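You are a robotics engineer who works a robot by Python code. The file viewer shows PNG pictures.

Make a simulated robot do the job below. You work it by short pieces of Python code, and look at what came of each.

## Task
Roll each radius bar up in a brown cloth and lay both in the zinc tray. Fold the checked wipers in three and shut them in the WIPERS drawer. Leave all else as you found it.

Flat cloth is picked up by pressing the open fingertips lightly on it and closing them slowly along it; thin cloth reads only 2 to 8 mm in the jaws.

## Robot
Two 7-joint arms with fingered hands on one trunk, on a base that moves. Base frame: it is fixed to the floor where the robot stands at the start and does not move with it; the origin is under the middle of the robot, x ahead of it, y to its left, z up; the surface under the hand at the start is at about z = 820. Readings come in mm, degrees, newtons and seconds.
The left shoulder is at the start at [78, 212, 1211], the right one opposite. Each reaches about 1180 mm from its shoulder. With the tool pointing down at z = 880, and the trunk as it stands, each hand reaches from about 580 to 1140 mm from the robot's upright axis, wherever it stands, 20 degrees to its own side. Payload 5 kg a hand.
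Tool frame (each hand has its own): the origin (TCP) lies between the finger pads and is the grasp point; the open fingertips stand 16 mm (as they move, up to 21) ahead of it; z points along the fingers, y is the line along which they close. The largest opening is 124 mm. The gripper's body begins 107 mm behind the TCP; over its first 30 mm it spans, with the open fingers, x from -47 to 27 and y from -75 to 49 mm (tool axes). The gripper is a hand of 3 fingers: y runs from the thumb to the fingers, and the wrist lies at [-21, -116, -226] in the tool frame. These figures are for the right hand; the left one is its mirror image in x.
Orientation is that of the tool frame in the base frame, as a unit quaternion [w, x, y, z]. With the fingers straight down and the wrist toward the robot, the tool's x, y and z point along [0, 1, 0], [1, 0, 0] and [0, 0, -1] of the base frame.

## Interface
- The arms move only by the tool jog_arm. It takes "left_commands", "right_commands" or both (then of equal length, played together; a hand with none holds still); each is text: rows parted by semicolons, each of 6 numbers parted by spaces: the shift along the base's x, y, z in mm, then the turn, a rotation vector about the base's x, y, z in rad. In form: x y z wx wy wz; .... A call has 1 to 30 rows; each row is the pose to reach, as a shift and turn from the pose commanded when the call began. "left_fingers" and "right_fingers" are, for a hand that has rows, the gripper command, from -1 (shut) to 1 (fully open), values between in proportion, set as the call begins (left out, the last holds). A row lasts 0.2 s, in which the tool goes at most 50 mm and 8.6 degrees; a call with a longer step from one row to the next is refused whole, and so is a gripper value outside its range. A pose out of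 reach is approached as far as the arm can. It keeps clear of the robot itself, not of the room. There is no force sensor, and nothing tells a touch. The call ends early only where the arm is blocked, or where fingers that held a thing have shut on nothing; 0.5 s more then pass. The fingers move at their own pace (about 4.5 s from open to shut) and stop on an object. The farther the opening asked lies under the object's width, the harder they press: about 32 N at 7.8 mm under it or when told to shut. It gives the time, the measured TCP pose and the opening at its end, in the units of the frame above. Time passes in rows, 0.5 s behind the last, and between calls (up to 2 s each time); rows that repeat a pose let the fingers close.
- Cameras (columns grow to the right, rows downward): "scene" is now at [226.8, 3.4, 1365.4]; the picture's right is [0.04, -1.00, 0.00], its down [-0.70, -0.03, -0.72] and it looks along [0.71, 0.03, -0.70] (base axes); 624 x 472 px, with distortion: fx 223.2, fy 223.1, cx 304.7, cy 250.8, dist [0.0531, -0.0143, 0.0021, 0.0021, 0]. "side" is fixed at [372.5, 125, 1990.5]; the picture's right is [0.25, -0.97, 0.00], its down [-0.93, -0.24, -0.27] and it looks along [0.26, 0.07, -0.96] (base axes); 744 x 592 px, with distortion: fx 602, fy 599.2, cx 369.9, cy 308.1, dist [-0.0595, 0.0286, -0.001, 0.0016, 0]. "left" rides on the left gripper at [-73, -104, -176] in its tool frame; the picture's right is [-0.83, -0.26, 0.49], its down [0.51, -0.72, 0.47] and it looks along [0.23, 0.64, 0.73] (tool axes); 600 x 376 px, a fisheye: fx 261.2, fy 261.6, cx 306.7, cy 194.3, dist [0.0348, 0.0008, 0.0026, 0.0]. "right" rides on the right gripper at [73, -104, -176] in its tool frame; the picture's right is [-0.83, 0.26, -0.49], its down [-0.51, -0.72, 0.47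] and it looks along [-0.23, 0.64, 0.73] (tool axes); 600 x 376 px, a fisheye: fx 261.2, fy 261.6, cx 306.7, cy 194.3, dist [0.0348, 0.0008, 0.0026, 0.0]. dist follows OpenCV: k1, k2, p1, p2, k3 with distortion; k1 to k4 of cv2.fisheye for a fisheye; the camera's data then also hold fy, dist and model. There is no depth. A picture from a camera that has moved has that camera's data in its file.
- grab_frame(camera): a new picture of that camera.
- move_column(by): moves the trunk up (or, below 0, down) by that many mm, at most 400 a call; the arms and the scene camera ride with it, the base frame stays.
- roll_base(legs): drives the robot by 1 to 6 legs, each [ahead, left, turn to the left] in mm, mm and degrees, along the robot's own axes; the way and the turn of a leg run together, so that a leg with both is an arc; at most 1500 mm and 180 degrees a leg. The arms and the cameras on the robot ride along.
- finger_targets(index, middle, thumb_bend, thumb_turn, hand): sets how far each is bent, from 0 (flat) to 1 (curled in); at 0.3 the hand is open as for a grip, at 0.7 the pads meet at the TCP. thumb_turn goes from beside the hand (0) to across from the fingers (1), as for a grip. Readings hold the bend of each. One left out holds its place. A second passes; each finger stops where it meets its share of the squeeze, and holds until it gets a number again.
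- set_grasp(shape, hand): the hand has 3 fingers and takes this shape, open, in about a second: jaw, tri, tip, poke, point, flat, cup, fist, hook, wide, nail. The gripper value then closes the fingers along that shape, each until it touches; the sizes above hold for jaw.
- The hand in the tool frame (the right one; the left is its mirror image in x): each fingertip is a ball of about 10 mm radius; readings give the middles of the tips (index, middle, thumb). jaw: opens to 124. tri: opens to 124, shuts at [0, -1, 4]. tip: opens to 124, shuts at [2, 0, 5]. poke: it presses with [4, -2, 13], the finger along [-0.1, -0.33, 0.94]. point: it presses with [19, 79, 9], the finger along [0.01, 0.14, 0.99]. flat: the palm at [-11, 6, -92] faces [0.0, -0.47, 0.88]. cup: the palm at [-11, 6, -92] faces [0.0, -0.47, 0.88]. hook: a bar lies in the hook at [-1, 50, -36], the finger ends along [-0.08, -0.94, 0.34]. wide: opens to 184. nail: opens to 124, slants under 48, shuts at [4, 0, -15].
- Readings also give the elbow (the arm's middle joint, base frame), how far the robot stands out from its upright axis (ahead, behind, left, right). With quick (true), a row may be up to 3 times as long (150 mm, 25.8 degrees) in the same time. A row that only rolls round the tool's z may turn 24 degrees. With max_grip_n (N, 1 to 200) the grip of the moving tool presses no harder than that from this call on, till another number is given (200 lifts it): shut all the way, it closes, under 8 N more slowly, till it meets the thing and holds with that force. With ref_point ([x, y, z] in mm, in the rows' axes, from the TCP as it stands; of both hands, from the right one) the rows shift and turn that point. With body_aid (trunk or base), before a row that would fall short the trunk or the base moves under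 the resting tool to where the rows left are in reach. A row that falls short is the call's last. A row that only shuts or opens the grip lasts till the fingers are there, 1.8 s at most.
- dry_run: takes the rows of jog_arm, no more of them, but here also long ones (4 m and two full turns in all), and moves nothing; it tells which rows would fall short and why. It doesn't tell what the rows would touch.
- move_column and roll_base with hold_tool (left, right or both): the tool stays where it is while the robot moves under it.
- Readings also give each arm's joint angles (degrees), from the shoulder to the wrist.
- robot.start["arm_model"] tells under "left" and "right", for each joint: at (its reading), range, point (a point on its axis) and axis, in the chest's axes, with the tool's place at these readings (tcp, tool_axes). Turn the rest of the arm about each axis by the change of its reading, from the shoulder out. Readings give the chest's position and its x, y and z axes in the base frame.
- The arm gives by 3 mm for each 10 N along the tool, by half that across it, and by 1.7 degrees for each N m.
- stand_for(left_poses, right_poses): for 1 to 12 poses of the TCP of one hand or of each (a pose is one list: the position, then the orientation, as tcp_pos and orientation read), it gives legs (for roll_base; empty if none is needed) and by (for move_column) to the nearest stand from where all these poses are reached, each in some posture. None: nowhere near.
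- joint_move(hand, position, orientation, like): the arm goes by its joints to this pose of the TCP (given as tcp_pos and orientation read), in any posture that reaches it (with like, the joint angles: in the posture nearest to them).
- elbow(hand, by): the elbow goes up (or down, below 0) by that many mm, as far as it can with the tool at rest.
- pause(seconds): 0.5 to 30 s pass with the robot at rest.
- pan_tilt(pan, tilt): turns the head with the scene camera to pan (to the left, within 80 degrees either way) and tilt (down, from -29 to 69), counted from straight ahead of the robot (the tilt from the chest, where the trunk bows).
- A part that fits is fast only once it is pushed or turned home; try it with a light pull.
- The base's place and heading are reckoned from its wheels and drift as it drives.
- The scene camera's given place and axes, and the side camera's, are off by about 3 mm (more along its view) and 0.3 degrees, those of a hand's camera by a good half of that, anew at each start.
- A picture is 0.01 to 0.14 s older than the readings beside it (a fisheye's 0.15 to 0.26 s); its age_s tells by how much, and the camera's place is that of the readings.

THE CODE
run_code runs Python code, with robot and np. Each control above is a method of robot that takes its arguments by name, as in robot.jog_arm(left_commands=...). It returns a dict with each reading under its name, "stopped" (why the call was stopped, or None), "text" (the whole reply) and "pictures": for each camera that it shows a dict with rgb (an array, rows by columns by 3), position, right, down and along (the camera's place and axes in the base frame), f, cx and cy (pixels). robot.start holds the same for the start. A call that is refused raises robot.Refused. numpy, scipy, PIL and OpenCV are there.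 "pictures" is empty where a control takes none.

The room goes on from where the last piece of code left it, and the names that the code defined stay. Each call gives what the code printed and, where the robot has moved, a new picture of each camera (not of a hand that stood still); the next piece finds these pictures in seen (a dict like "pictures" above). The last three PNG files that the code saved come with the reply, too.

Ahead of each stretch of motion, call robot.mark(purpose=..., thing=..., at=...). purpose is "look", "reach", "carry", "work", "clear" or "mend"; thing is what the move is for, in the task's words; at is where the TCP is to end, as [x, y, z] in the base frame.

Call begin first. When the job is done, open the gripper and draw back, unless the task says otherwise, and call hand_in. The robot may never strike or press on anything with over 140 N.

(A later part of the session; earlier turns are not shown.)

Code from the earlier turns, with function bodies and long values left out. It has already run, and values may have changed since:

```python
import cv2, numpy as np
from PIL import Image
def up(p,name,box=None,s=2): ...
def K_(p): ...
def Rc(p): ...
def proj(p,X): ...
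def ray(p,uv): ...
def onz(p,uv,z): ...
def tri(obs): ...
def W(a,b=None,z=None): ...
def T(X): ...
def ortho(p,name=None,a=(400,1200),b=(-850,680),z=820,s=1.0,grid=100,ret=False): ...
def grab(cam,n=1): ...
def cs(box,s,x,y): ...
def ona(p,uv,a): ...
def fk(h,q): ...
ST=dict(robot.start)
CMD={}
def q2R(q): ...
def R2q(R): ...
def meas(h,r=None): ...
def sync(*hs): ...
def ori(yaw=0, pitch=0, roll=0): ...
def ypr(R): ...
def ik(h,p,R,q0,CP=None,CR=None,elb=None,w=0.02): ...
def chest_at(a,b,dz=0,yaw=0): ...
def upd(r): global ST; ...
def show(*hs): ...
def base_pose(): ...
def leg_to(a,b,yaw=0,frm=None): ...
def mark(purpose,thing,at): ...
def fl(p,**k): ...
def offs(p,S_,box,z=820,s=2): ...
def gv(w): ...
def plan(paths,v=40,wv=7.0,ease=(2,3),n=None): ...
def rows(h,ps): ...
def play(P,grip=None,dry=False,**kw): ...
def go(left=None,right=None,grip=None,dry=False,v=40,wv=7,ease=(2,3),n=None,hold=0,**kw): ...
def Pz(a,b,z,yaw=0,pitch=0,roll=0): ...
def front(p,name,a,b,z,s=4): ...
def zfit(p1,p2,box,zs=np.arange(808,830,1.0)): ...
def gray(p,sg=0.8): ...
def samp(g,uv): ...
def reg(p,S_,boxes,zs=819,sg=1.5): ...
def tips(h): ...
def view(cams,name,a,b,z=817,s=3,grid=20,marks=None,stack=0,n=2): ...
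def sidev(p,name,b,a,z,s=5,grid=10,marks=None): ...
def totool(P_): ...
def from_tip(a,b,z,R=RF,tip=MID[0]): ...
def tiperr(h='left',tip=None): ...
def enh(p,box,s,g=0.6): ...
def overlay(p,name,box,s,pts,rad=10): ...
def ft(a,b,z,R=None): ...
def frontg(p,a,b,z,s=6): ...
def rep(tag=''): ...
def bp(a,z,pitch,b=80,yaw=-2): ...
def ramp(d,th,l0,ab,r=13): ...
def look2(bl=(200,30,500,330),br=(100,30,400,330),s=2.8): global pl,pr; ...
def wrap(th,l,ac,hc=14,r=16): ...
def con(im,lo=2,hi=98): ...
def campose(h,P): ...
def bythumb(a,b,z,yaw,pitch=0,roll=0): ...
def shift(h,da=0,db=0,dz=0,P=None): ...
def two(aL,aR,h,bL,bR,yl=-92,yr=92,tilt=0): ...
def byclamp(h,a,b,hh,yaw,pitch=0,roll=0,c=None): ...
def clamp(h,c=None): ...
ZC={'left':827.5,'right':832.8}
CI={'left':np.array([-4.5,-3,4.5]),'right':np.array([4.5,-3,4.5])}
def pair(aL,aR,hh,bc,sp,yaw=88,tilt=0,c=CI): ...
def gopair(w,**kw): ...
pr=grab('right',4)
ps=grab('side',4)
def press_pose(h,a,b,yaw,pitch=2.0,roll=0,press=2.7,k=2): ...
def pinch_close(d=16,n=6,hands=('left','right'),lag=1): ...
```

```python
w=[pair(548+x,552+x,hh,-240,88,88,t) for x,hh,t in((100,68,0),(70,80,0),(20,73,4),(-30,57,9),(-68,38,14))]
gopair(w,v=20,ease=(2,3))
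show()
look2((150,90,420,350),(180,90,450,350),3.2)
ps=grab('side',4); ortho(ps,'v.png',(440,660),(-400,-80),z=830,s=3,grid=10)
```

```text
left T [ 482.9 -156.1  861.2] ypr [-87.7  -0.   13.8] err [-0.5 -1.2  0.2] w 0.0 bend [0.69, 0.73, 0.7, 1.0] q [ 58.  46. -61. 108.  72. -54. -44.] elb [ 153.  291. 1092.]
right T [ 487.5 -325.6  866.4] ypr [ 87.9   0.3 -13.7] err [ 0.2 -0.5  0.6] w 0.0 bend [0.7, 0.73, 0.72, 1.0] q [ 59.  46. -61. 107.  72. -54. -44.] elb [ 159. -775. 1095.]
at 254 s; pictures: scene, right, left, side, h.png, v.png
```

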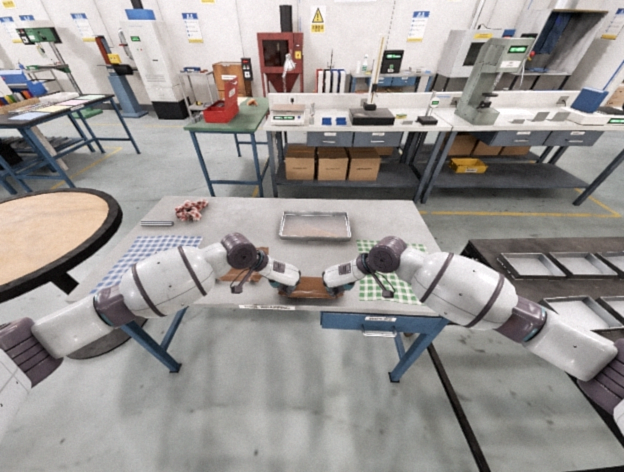

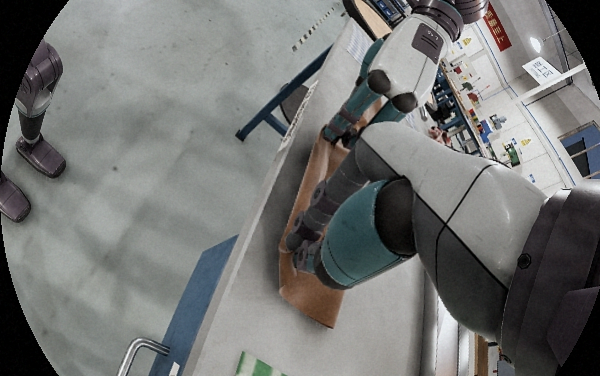

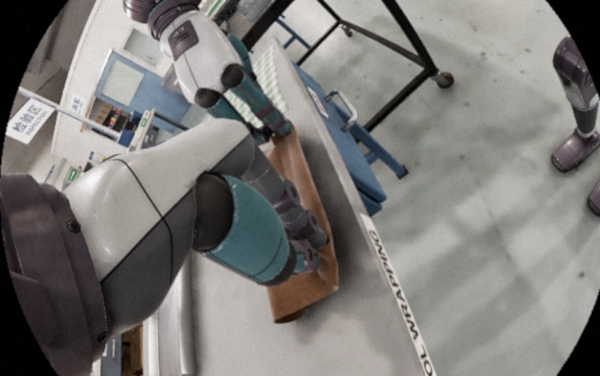

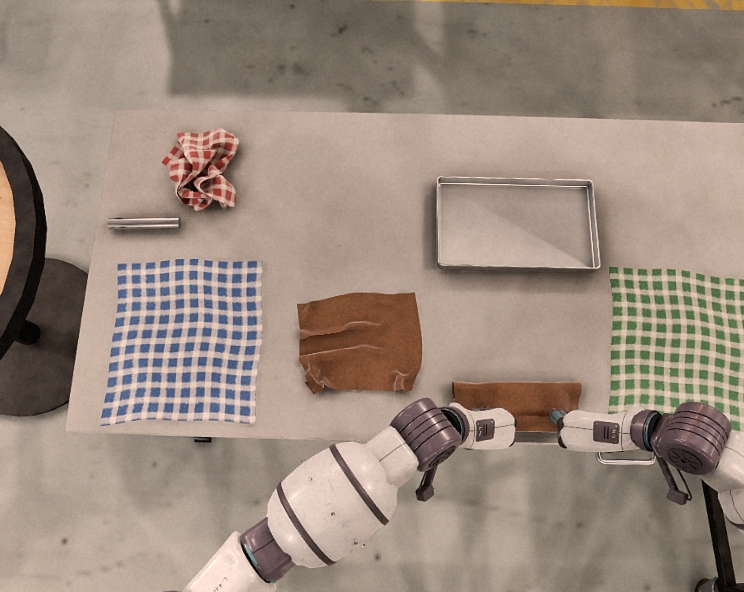

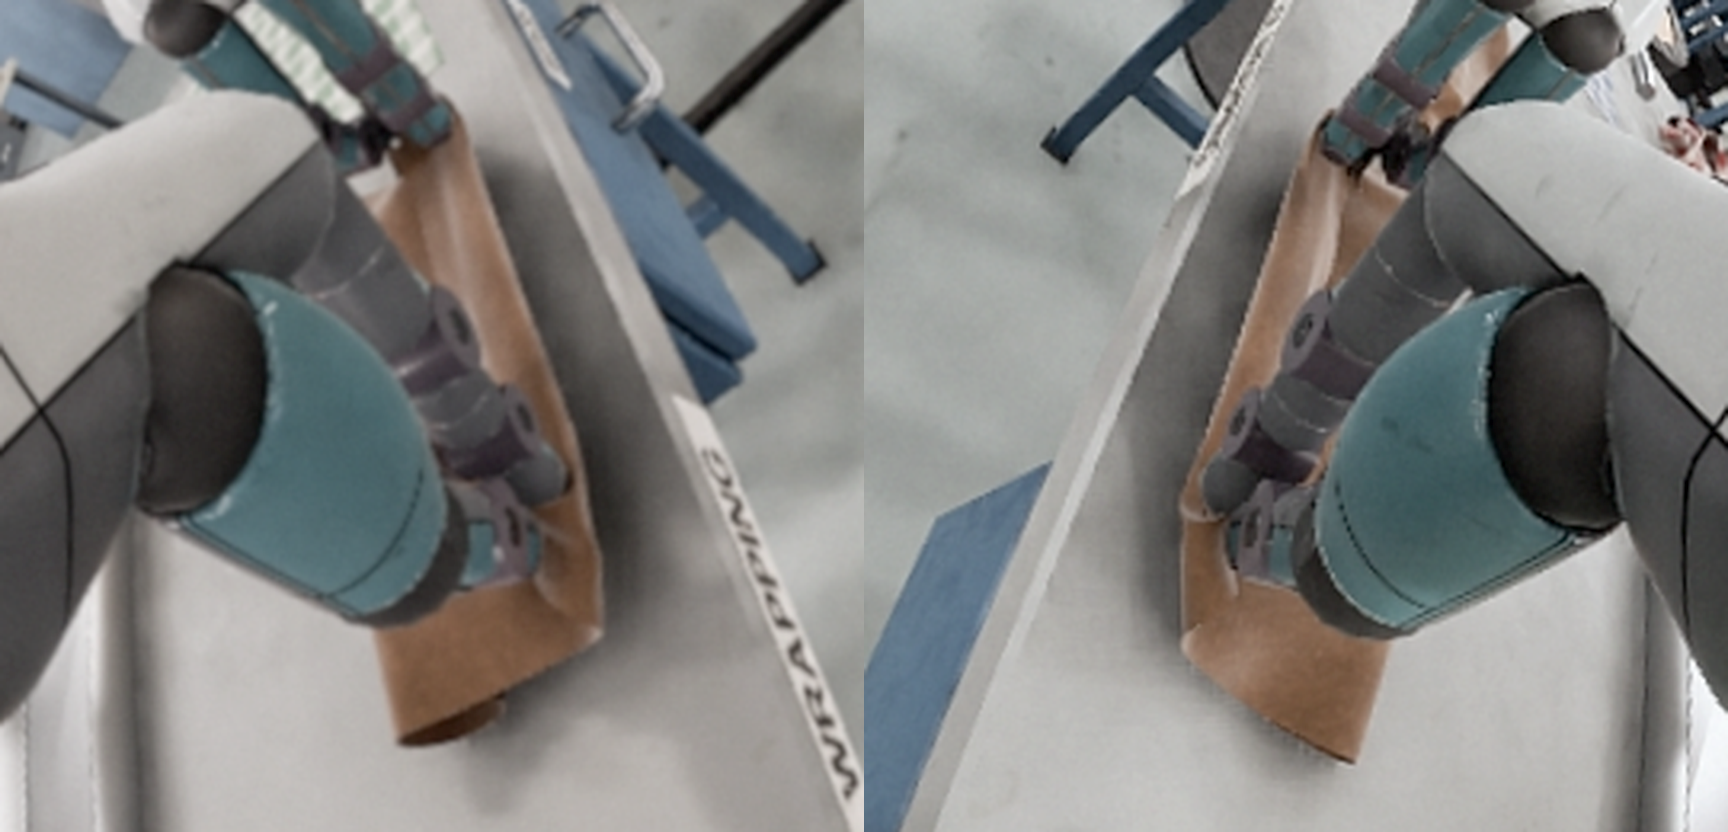

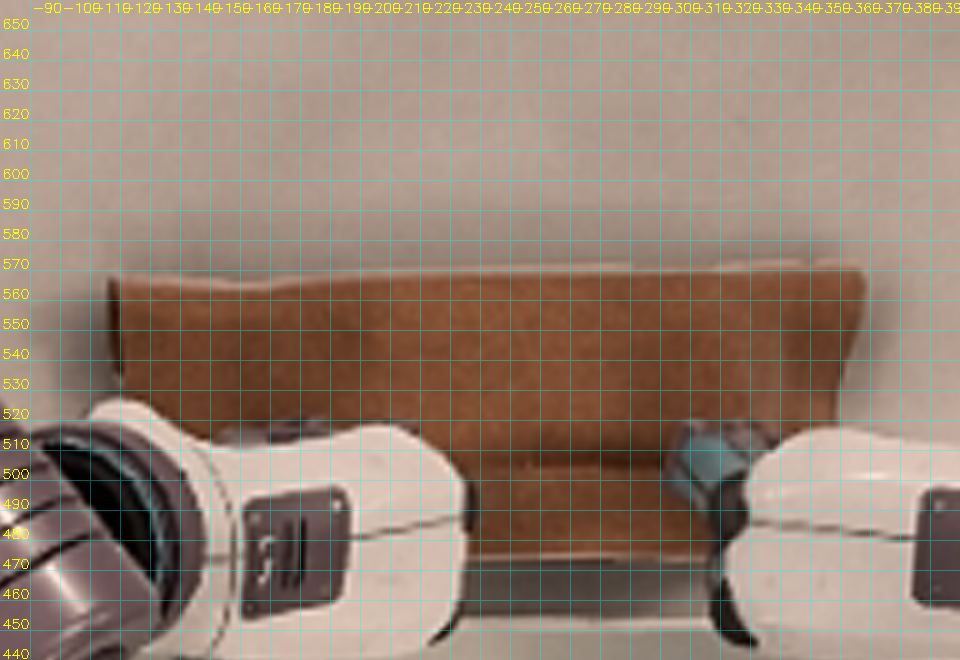

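```python
w=[pair(548+x,552+x,hh,-240,88,88,t) for x,hh,t in((-82,36,28),(-96,30,42))]
gopair(w,v=8,wv=5,ease=(1,2))
show()
look2((150,90,420,350),(180,90,450,350),3.2)
ps=grab('side',4); ortho(ps,'v.png',(420,620),(-400,-80),z=830,s=3,grid=10)
```

```text
left T [ 451.3 -155.9  854.4] ypr [-87.7   0.2  41.8] err [-1.1 -0.9  0.5] w 0.0 bend [0.69, 0.73, 0.7, 1.0] q [ 42.  51. -57. 121.  32. -38. -35.] elb [  62.  320. 1060.]
right T [ 457.1 -325.3  859.7] ypr [ 88.1   0.2 -41.9] err [ 0.7 -0.3  1. ] w 0.0 bend [0.69, 0.73, 0.72, 1.0] q [ 43.  50. -58. 121.  33. -39. -35.] elb [  72. -805. 1062.]
at 257 s; pictures: scene, right, left, side, h.png, v.png
```

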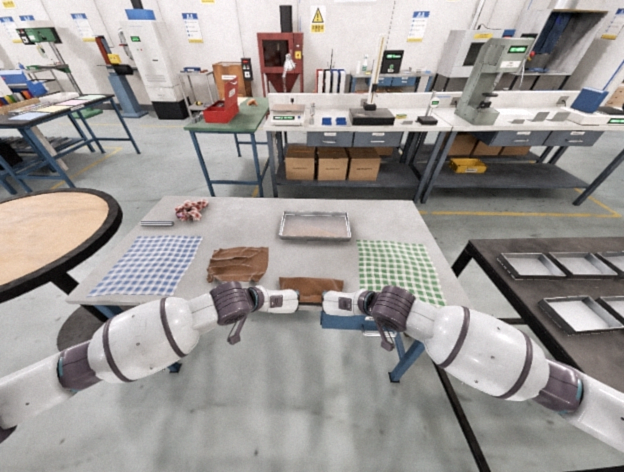

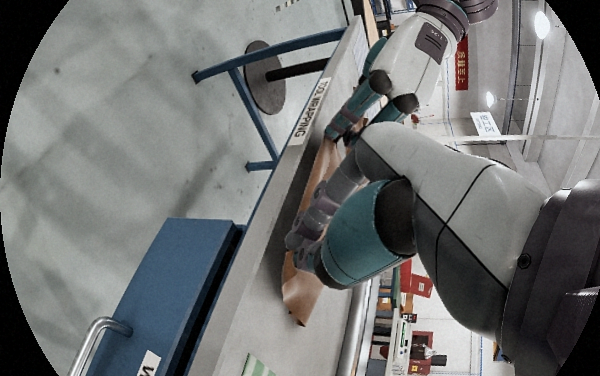

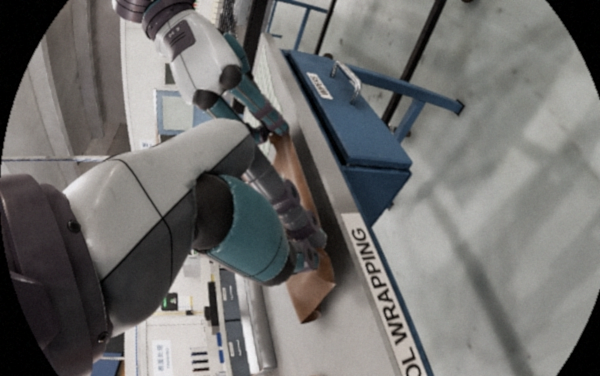

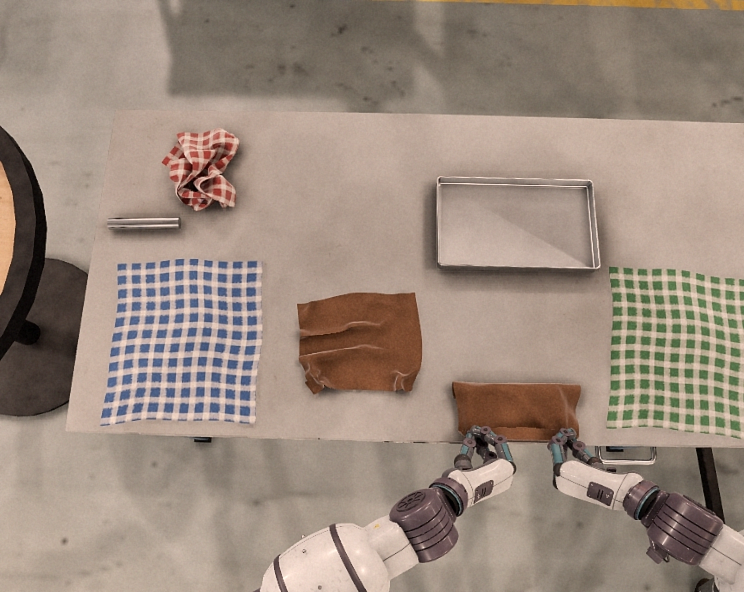

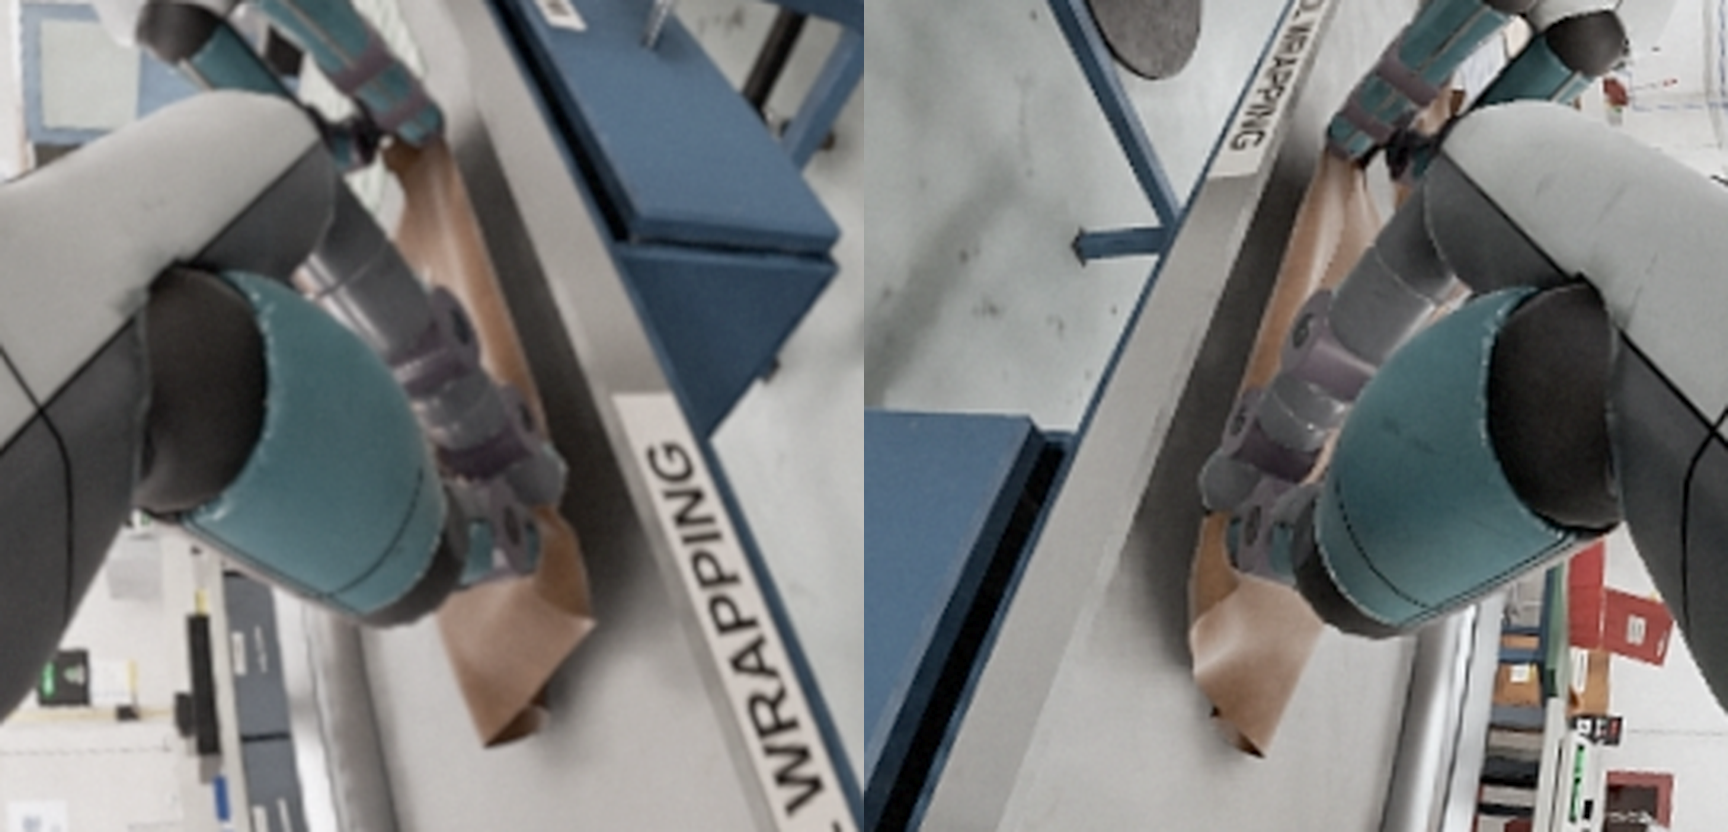

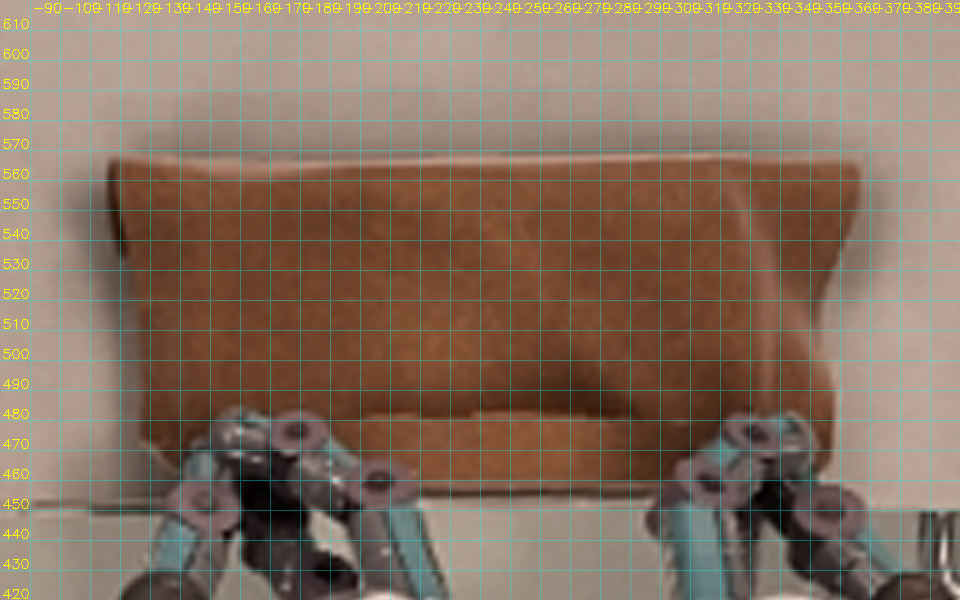

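```python
w=[pair(548-99,552-99,26,-240,87,88,68)]
r=gopair(w,v=8,wv=7,ease=(1,1),dry=True)
gopair(w,v=8,wv=7,ease=(1,1))
ps=grab('side',4); im1=ortho(ps,None,(420,620),(-400,-80),z=830,s=3,grid=10,ret=True)[0]
mark('clear','brown cloth',W(420,-130,900))
go(left=[shift('left',-4,10,-2)],right=[shift('right',-4,-10,-2)],grip={'left':34,'right':34},n=6,ease=(0,0))
go(left=[shift('left',-28,6,6)],right=[shift('right',-28,-6,6)],v=15,ease=(1,1))
show()
ps=grab('side',4); im2=ortho(ps,None,(420,620),(-400,-80),z=825,s=3,grid=10,ret=True)[0]
Image.fromarray(np.vstack([im1,im2])).save('v.png')
look2((150,90,420,350),(180,90,450,350),3.2)
```

```text
DRY 5 every row is in reach
left fingertips at the last pose, as now bent (base frame): [[472.0, -57.0, 839.0], [478.0, -48.0, 863.0], [472.0, -43.0, 851.0]]
right fingertips at the last pose, as now bent (base frame): [[513.0, -210.0, 844.0], [521.0, -217.0, 869.0], [516.0, -219.0, 856.0]]
left T [ 414.  -140.8  853.8] ypr [-87.6   0.5  68.2] err [-0.6 -0.8  0.4] w 34.2 bend [0.59, 0.59, 0.59, 1.0] q [ 14.  47. -41. 124.  -9. -21. -33.] elb [-80. 302. 998.]
right T [ 418.7 -340.1  858.8] ypr [ 87.8   0.2 -68.1] err [ 0.1 -0.2  0.6] w 33.3 bend [0.59, 0.59, 0.59, 1.0] q [ 16.  47. -43. 125.  -9. -23. -32.] elb [ -69. -788.  998.]
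at 262 s; pictures: scene, right, left, side, v.png, h.png
```

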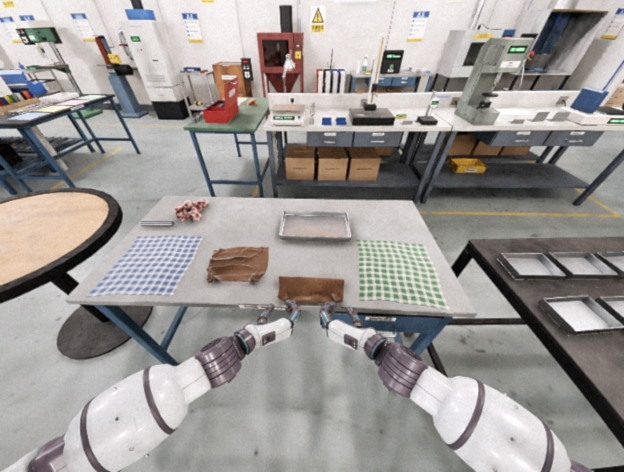

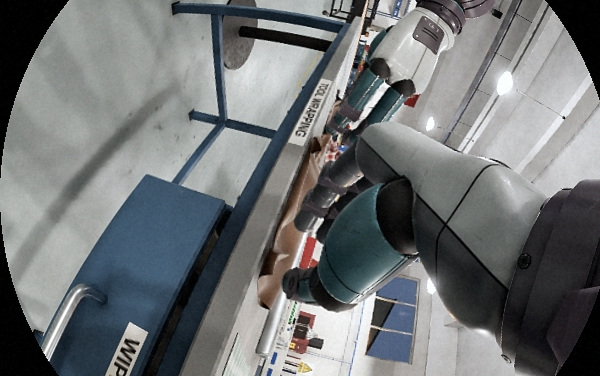

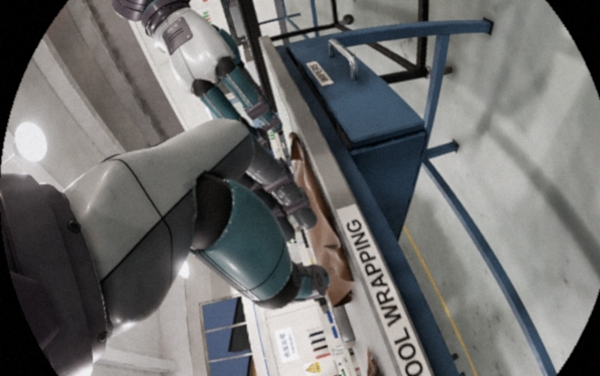

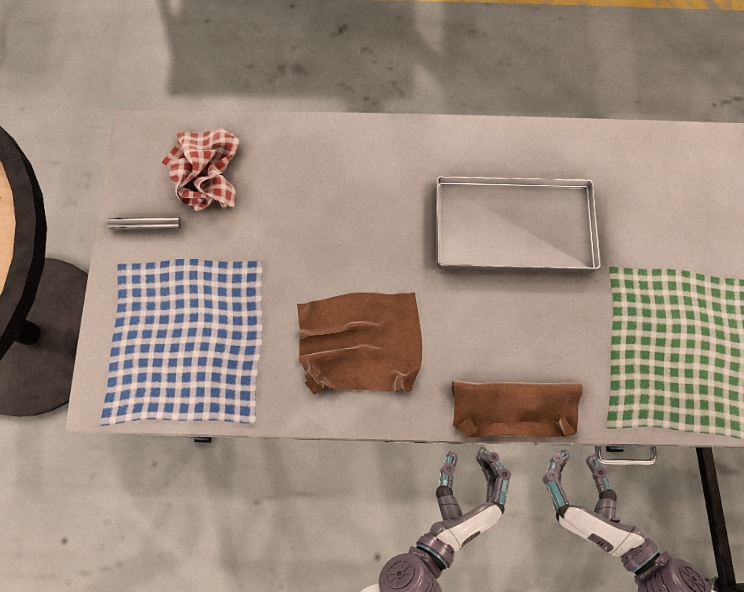

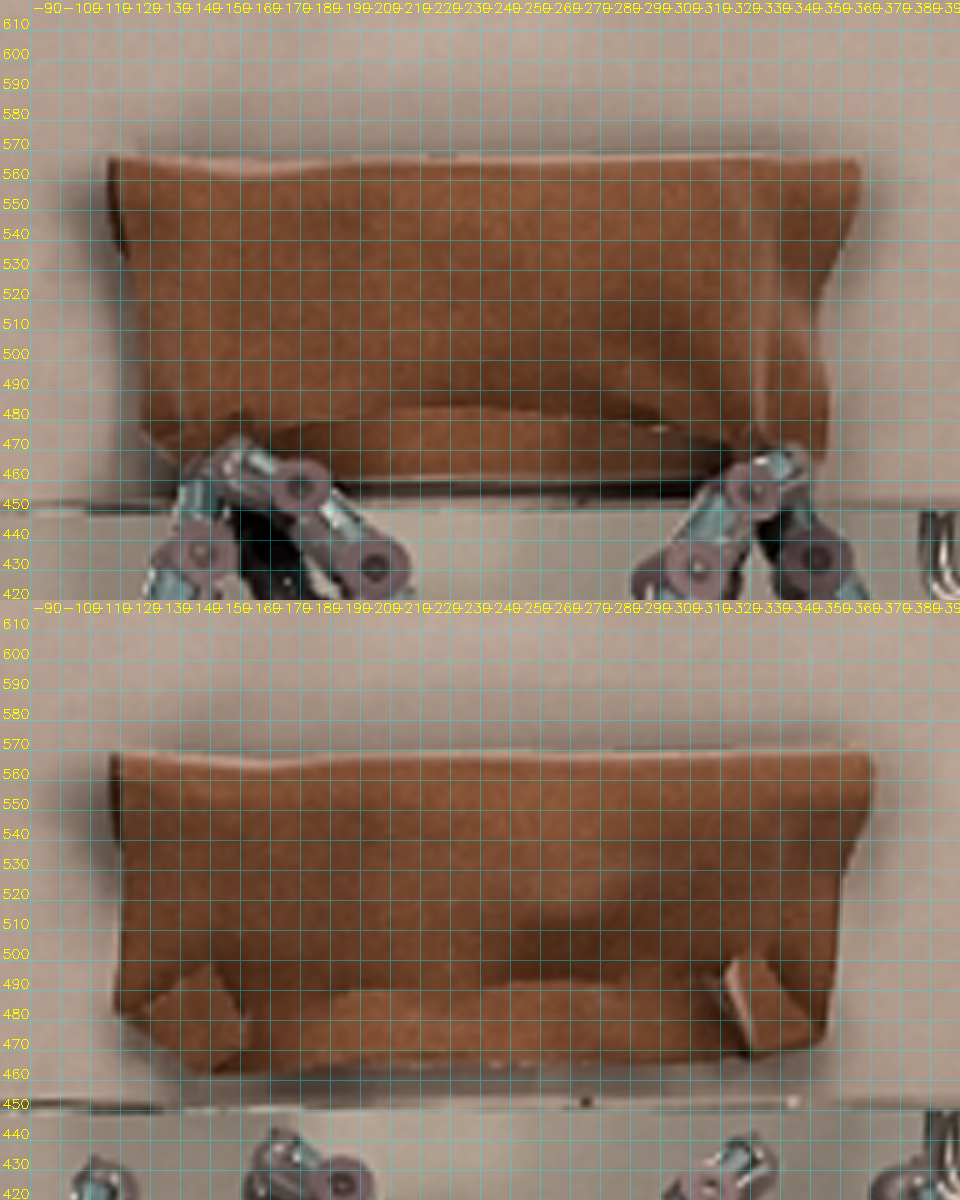

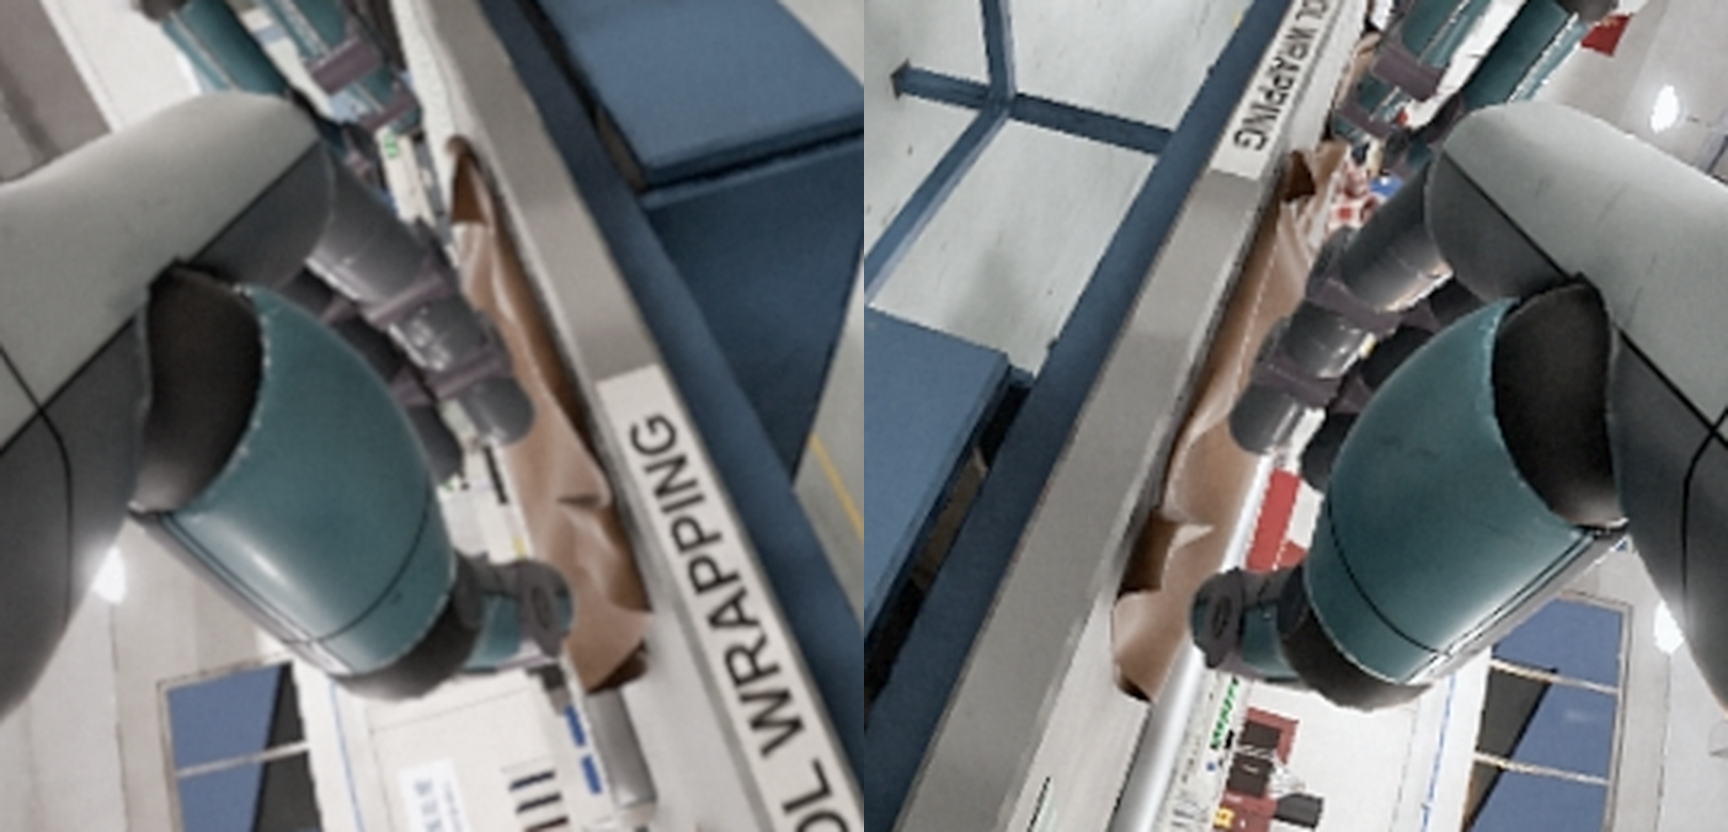

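```python
FG=np.array([-3.5,28,4.3])
def byfing(a,b,z,yaw,pitch=0,roll=0):
    R=ori(yaw,pitch,roll); return (W(a,b,z)-R@FG,R)
P=byfing(489,-243,852,0,-4)
mark('reach','brown cloth (hem)',P[0])
go(left=[Pz(440,-80,890,-88,0,45),Pz(590,-15,915,-88,0,0)],right=[Pz(430,-305,885,55,0,-35),P],v=35,wv=8)
show(); print(T(tips('right')))
pr=grab('right',4)
view([pr],'vr.png',(440,600),(-330,-110),z=826,s=5,grid=10)
Image.fromarray(enh(pr,(80,60,420,330),3.5,.8)).save('h.png')
```

```text
left T [589.4 -16.3 915.7] ypr [-87.8  -0.1   0. ] err [-0.6 -1.3  0.7] w 34.2 bend [0.59, 0.59, 0.59, 1.0] q [ 72.  46. -63.  81. 100. -70. -64.] elb [ 208.  291. 1163.]
right T [ 461.9 -240.3  859.1] ypr [ 0.  -3.8 -0.1] err [ 0.5 -0.8  0.9] w 33.3 bend [0.59, 0.59, 0.59, 1.0] q [ 32.  12. -36. 114.   0. -95.  38.] elb [  68. -534.  901.]
[[ 488.3 -233.   852.1]
 [ 487.9 -256.7  851.8]
 [ 433.1 -239.8  857.4]]
at 266 s; pictures: scene, right, left, side, vr.png, h.png
```

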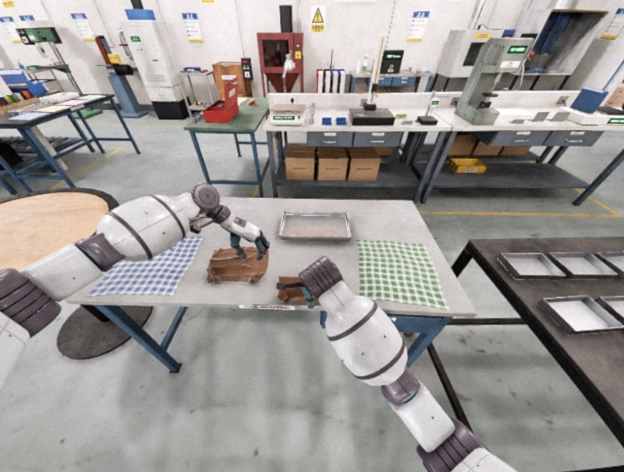

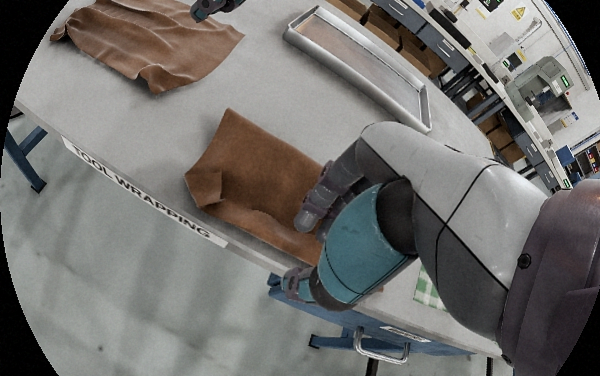

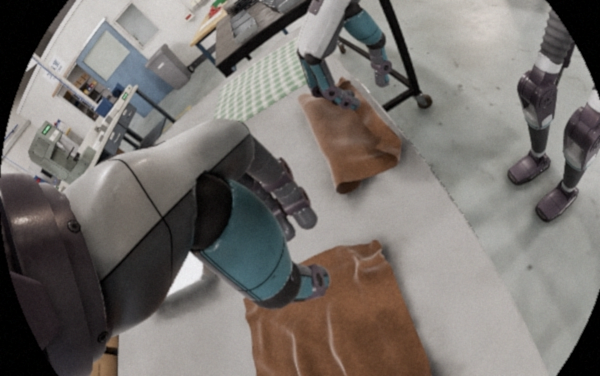

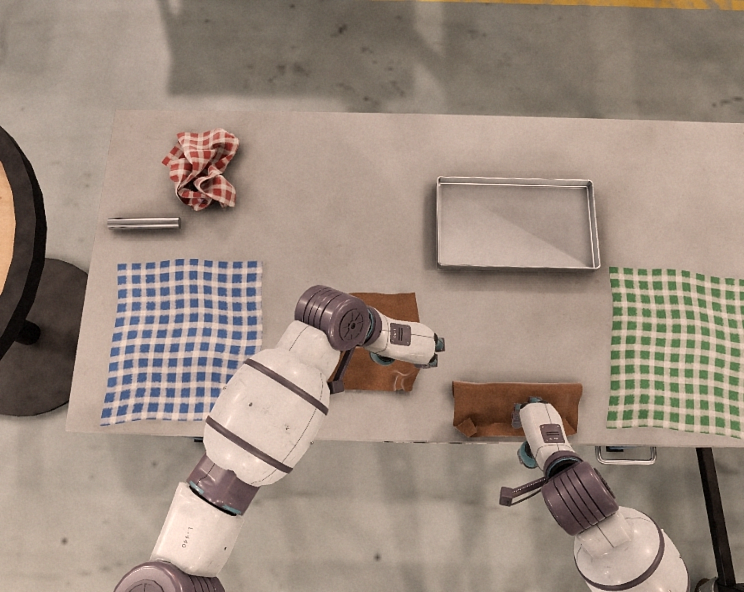

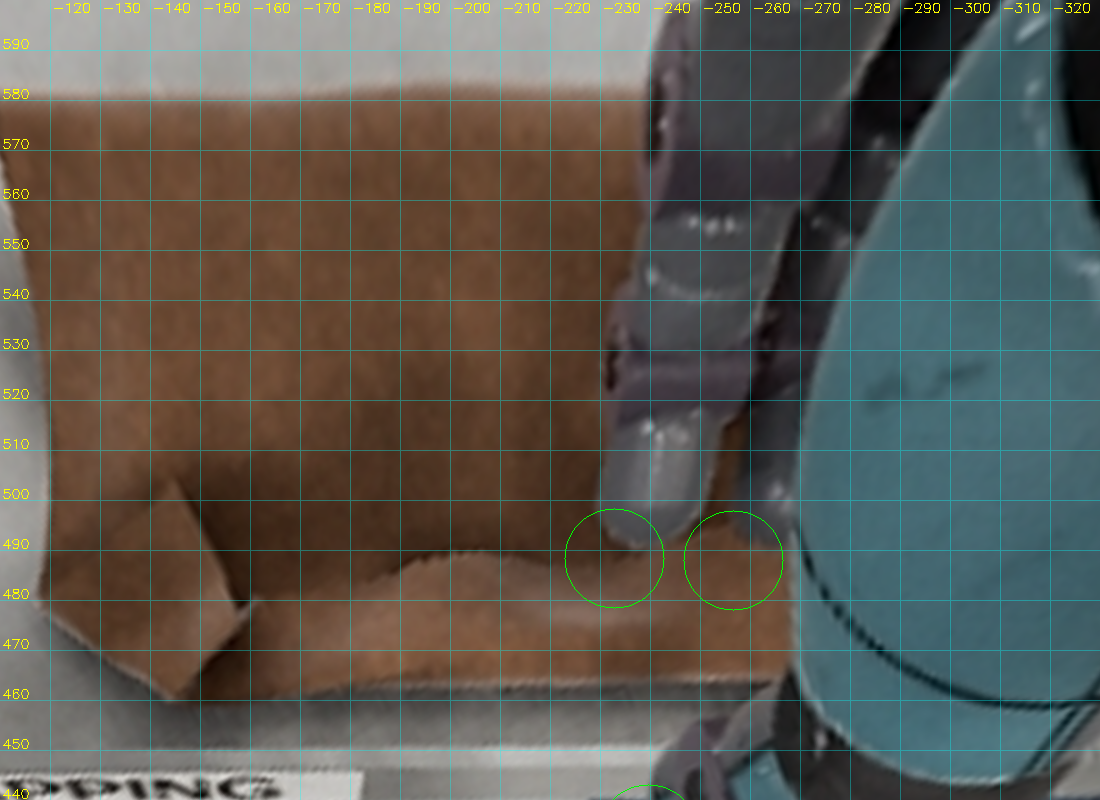

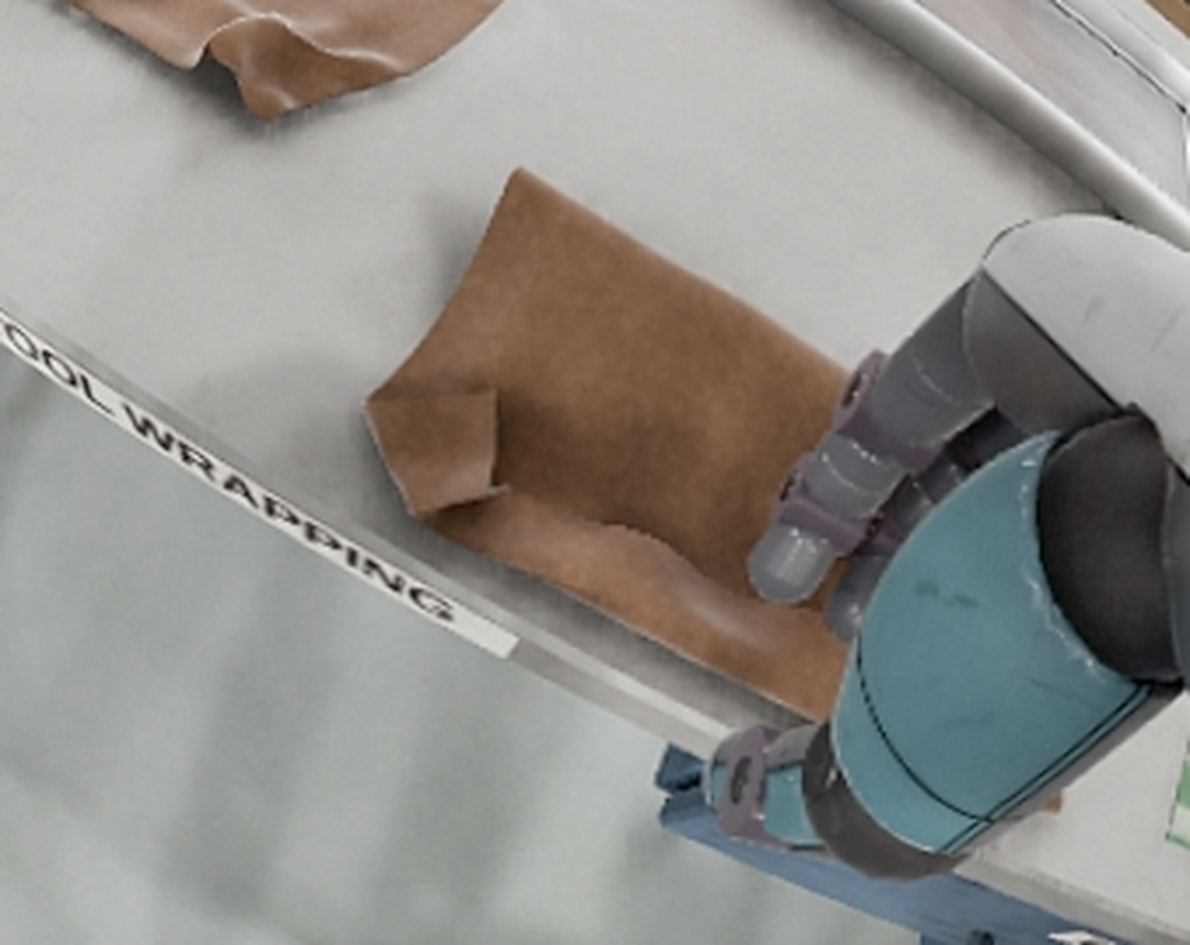

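```python
mark('work','brown cloth (hem)',W(410,-240,838))
go(right=[shift('right',-3.5,0,-19.8)],v=9,ease=(1,2))
show('right'); print(T(tips('right')))
```

```text
right T [ 457.9 -240.1  839. ] ypr [ 0.2 -3.8 -0.1] err [ 0.1 -0.6  0.6] w 33.3 bend [0.59, 0.59, 0.59, 1.0] q [ 31.  12. -37. 113.  -1. -92.  38.] elb [  58. -537.  897.]
[[ 484.3 -232.7  832. ]
 [ 483.9 -256.4  831.7]
 [ 429.2 -239.7  837.3]]
at 267 s; pictures: scene, right, side
```

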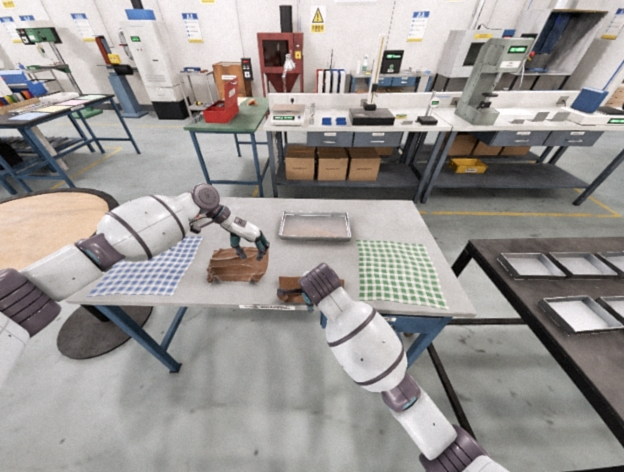

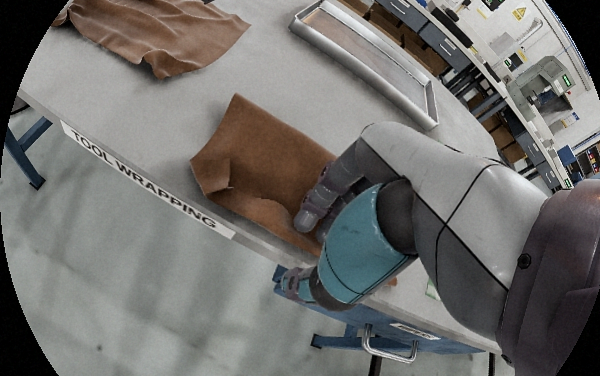

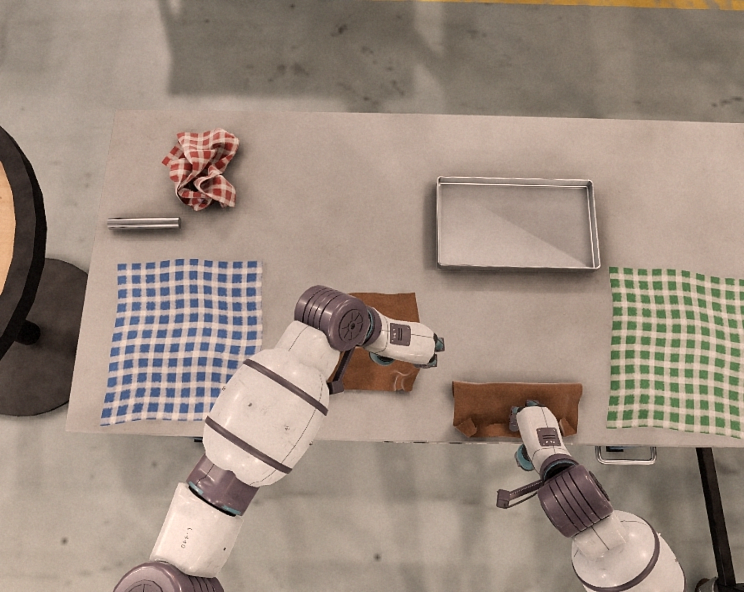

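```python
go(right=[shift('right',0,0,-1.8),shift('right',-24,0,-1.8)],v=7,ease=(1,1))
show('right'); print(T(tips('right')))
pr=grab('right',4)
Image.fromarray(enh(pr,(130,60,420,330),3.5,.8)).save('h.png')
ps=grab('side',4); ortho(ps,'v.png',(420,620),(-400,-80),z=825,s=3,grid=10)
```

```text
right T [ 434.  -240.4  838.4] ypr [ 0.1 -3.7  0. ] err [ 0.2 -0.9  1.8] w 33.6 bend [0.59, 0.59, 0.59, 1.0] q [ 29.  13. -37. 116.  -2. -93.  39.] elb [  39. -542.  892.]
[[ 460.4 -233.1  831.5]
 [ 460.1 -256.8  831.1]
 [ 405.3 -239.9  836.6]]
at 269 s; pictures: scene, right, side, h.png, v.png
```

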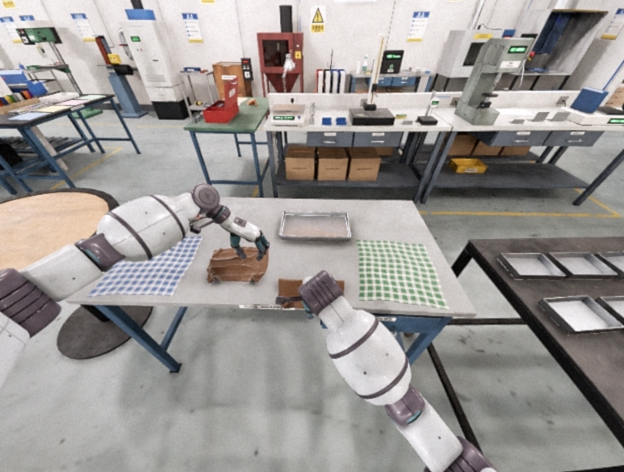

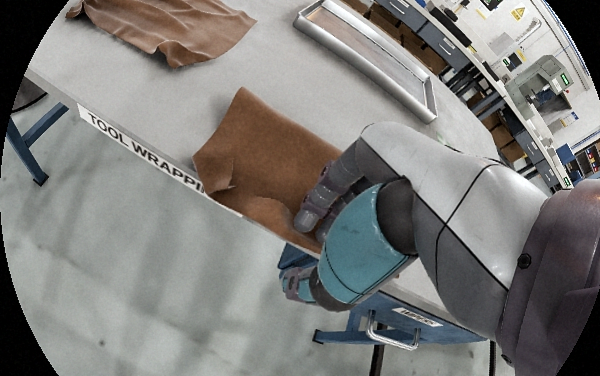

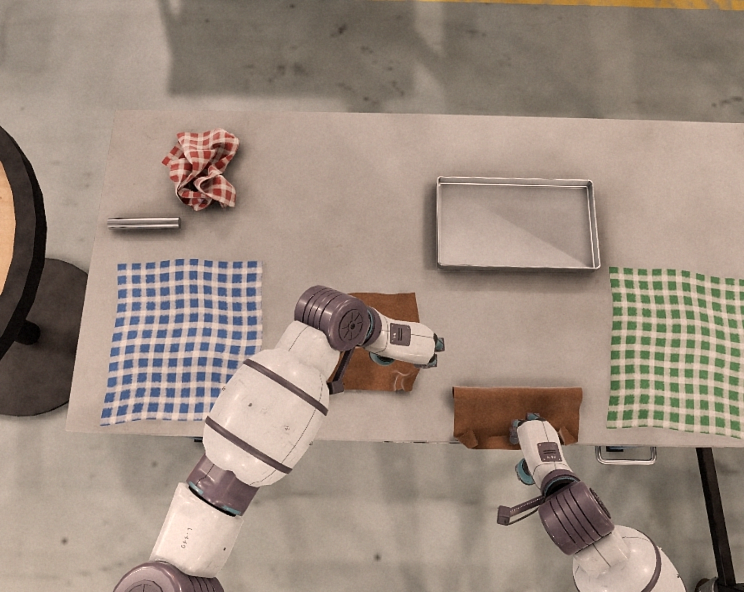

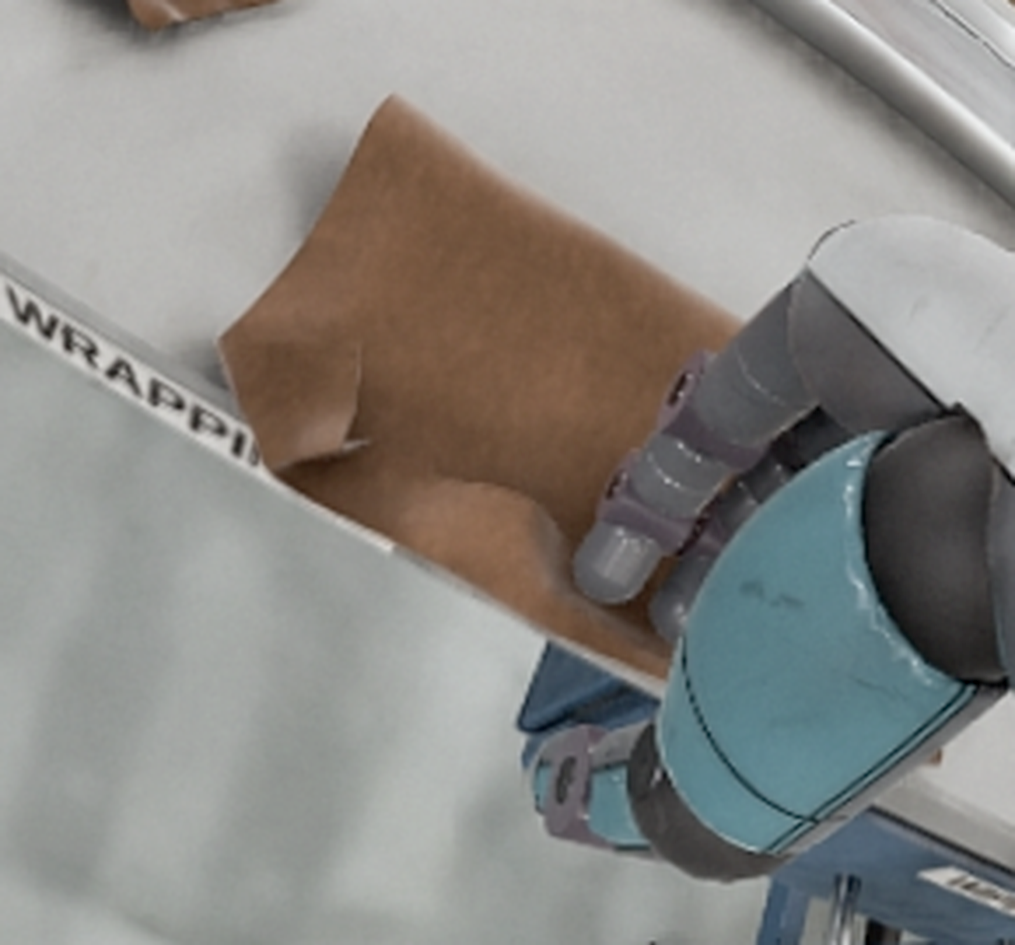

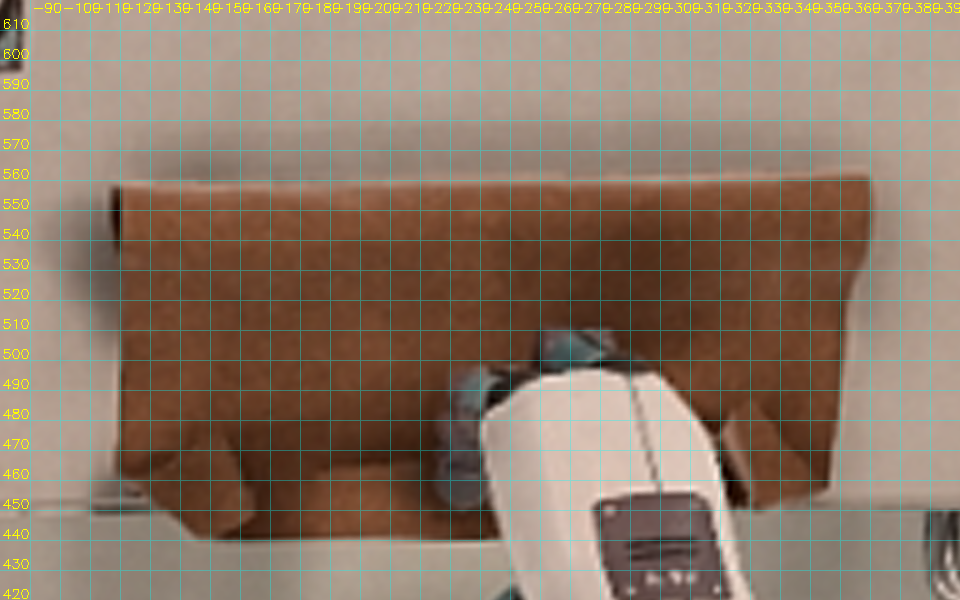

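```python
mark('mend','brown cloth (hem)',W(450,-250,880))
go(right=[shift('right',6,0,22),Pz(455,-262,885,35,0)],v=20,wv=7,ease=(1,2))
pr=grab('right',6); pl=grab('left',6); ps=grab('side',6); pc=grab('scene',6)
Image.fromarray(np.concatenate([enh(pl,(290,70,430,220),6,.8),enh(pr,(150,120,350,330),900/210,.8)],1)).save('h.png')
ortho(ps,'v.png',(420,620),(-400,-80),z=825,s=4,grid=10)
Image.fromarray(enh(pc,(265,265,360,325),10,.7)).save('c.png')
```

```text
at 271 s; pictures: scene, right, side, h.png, v.png, c.png
```

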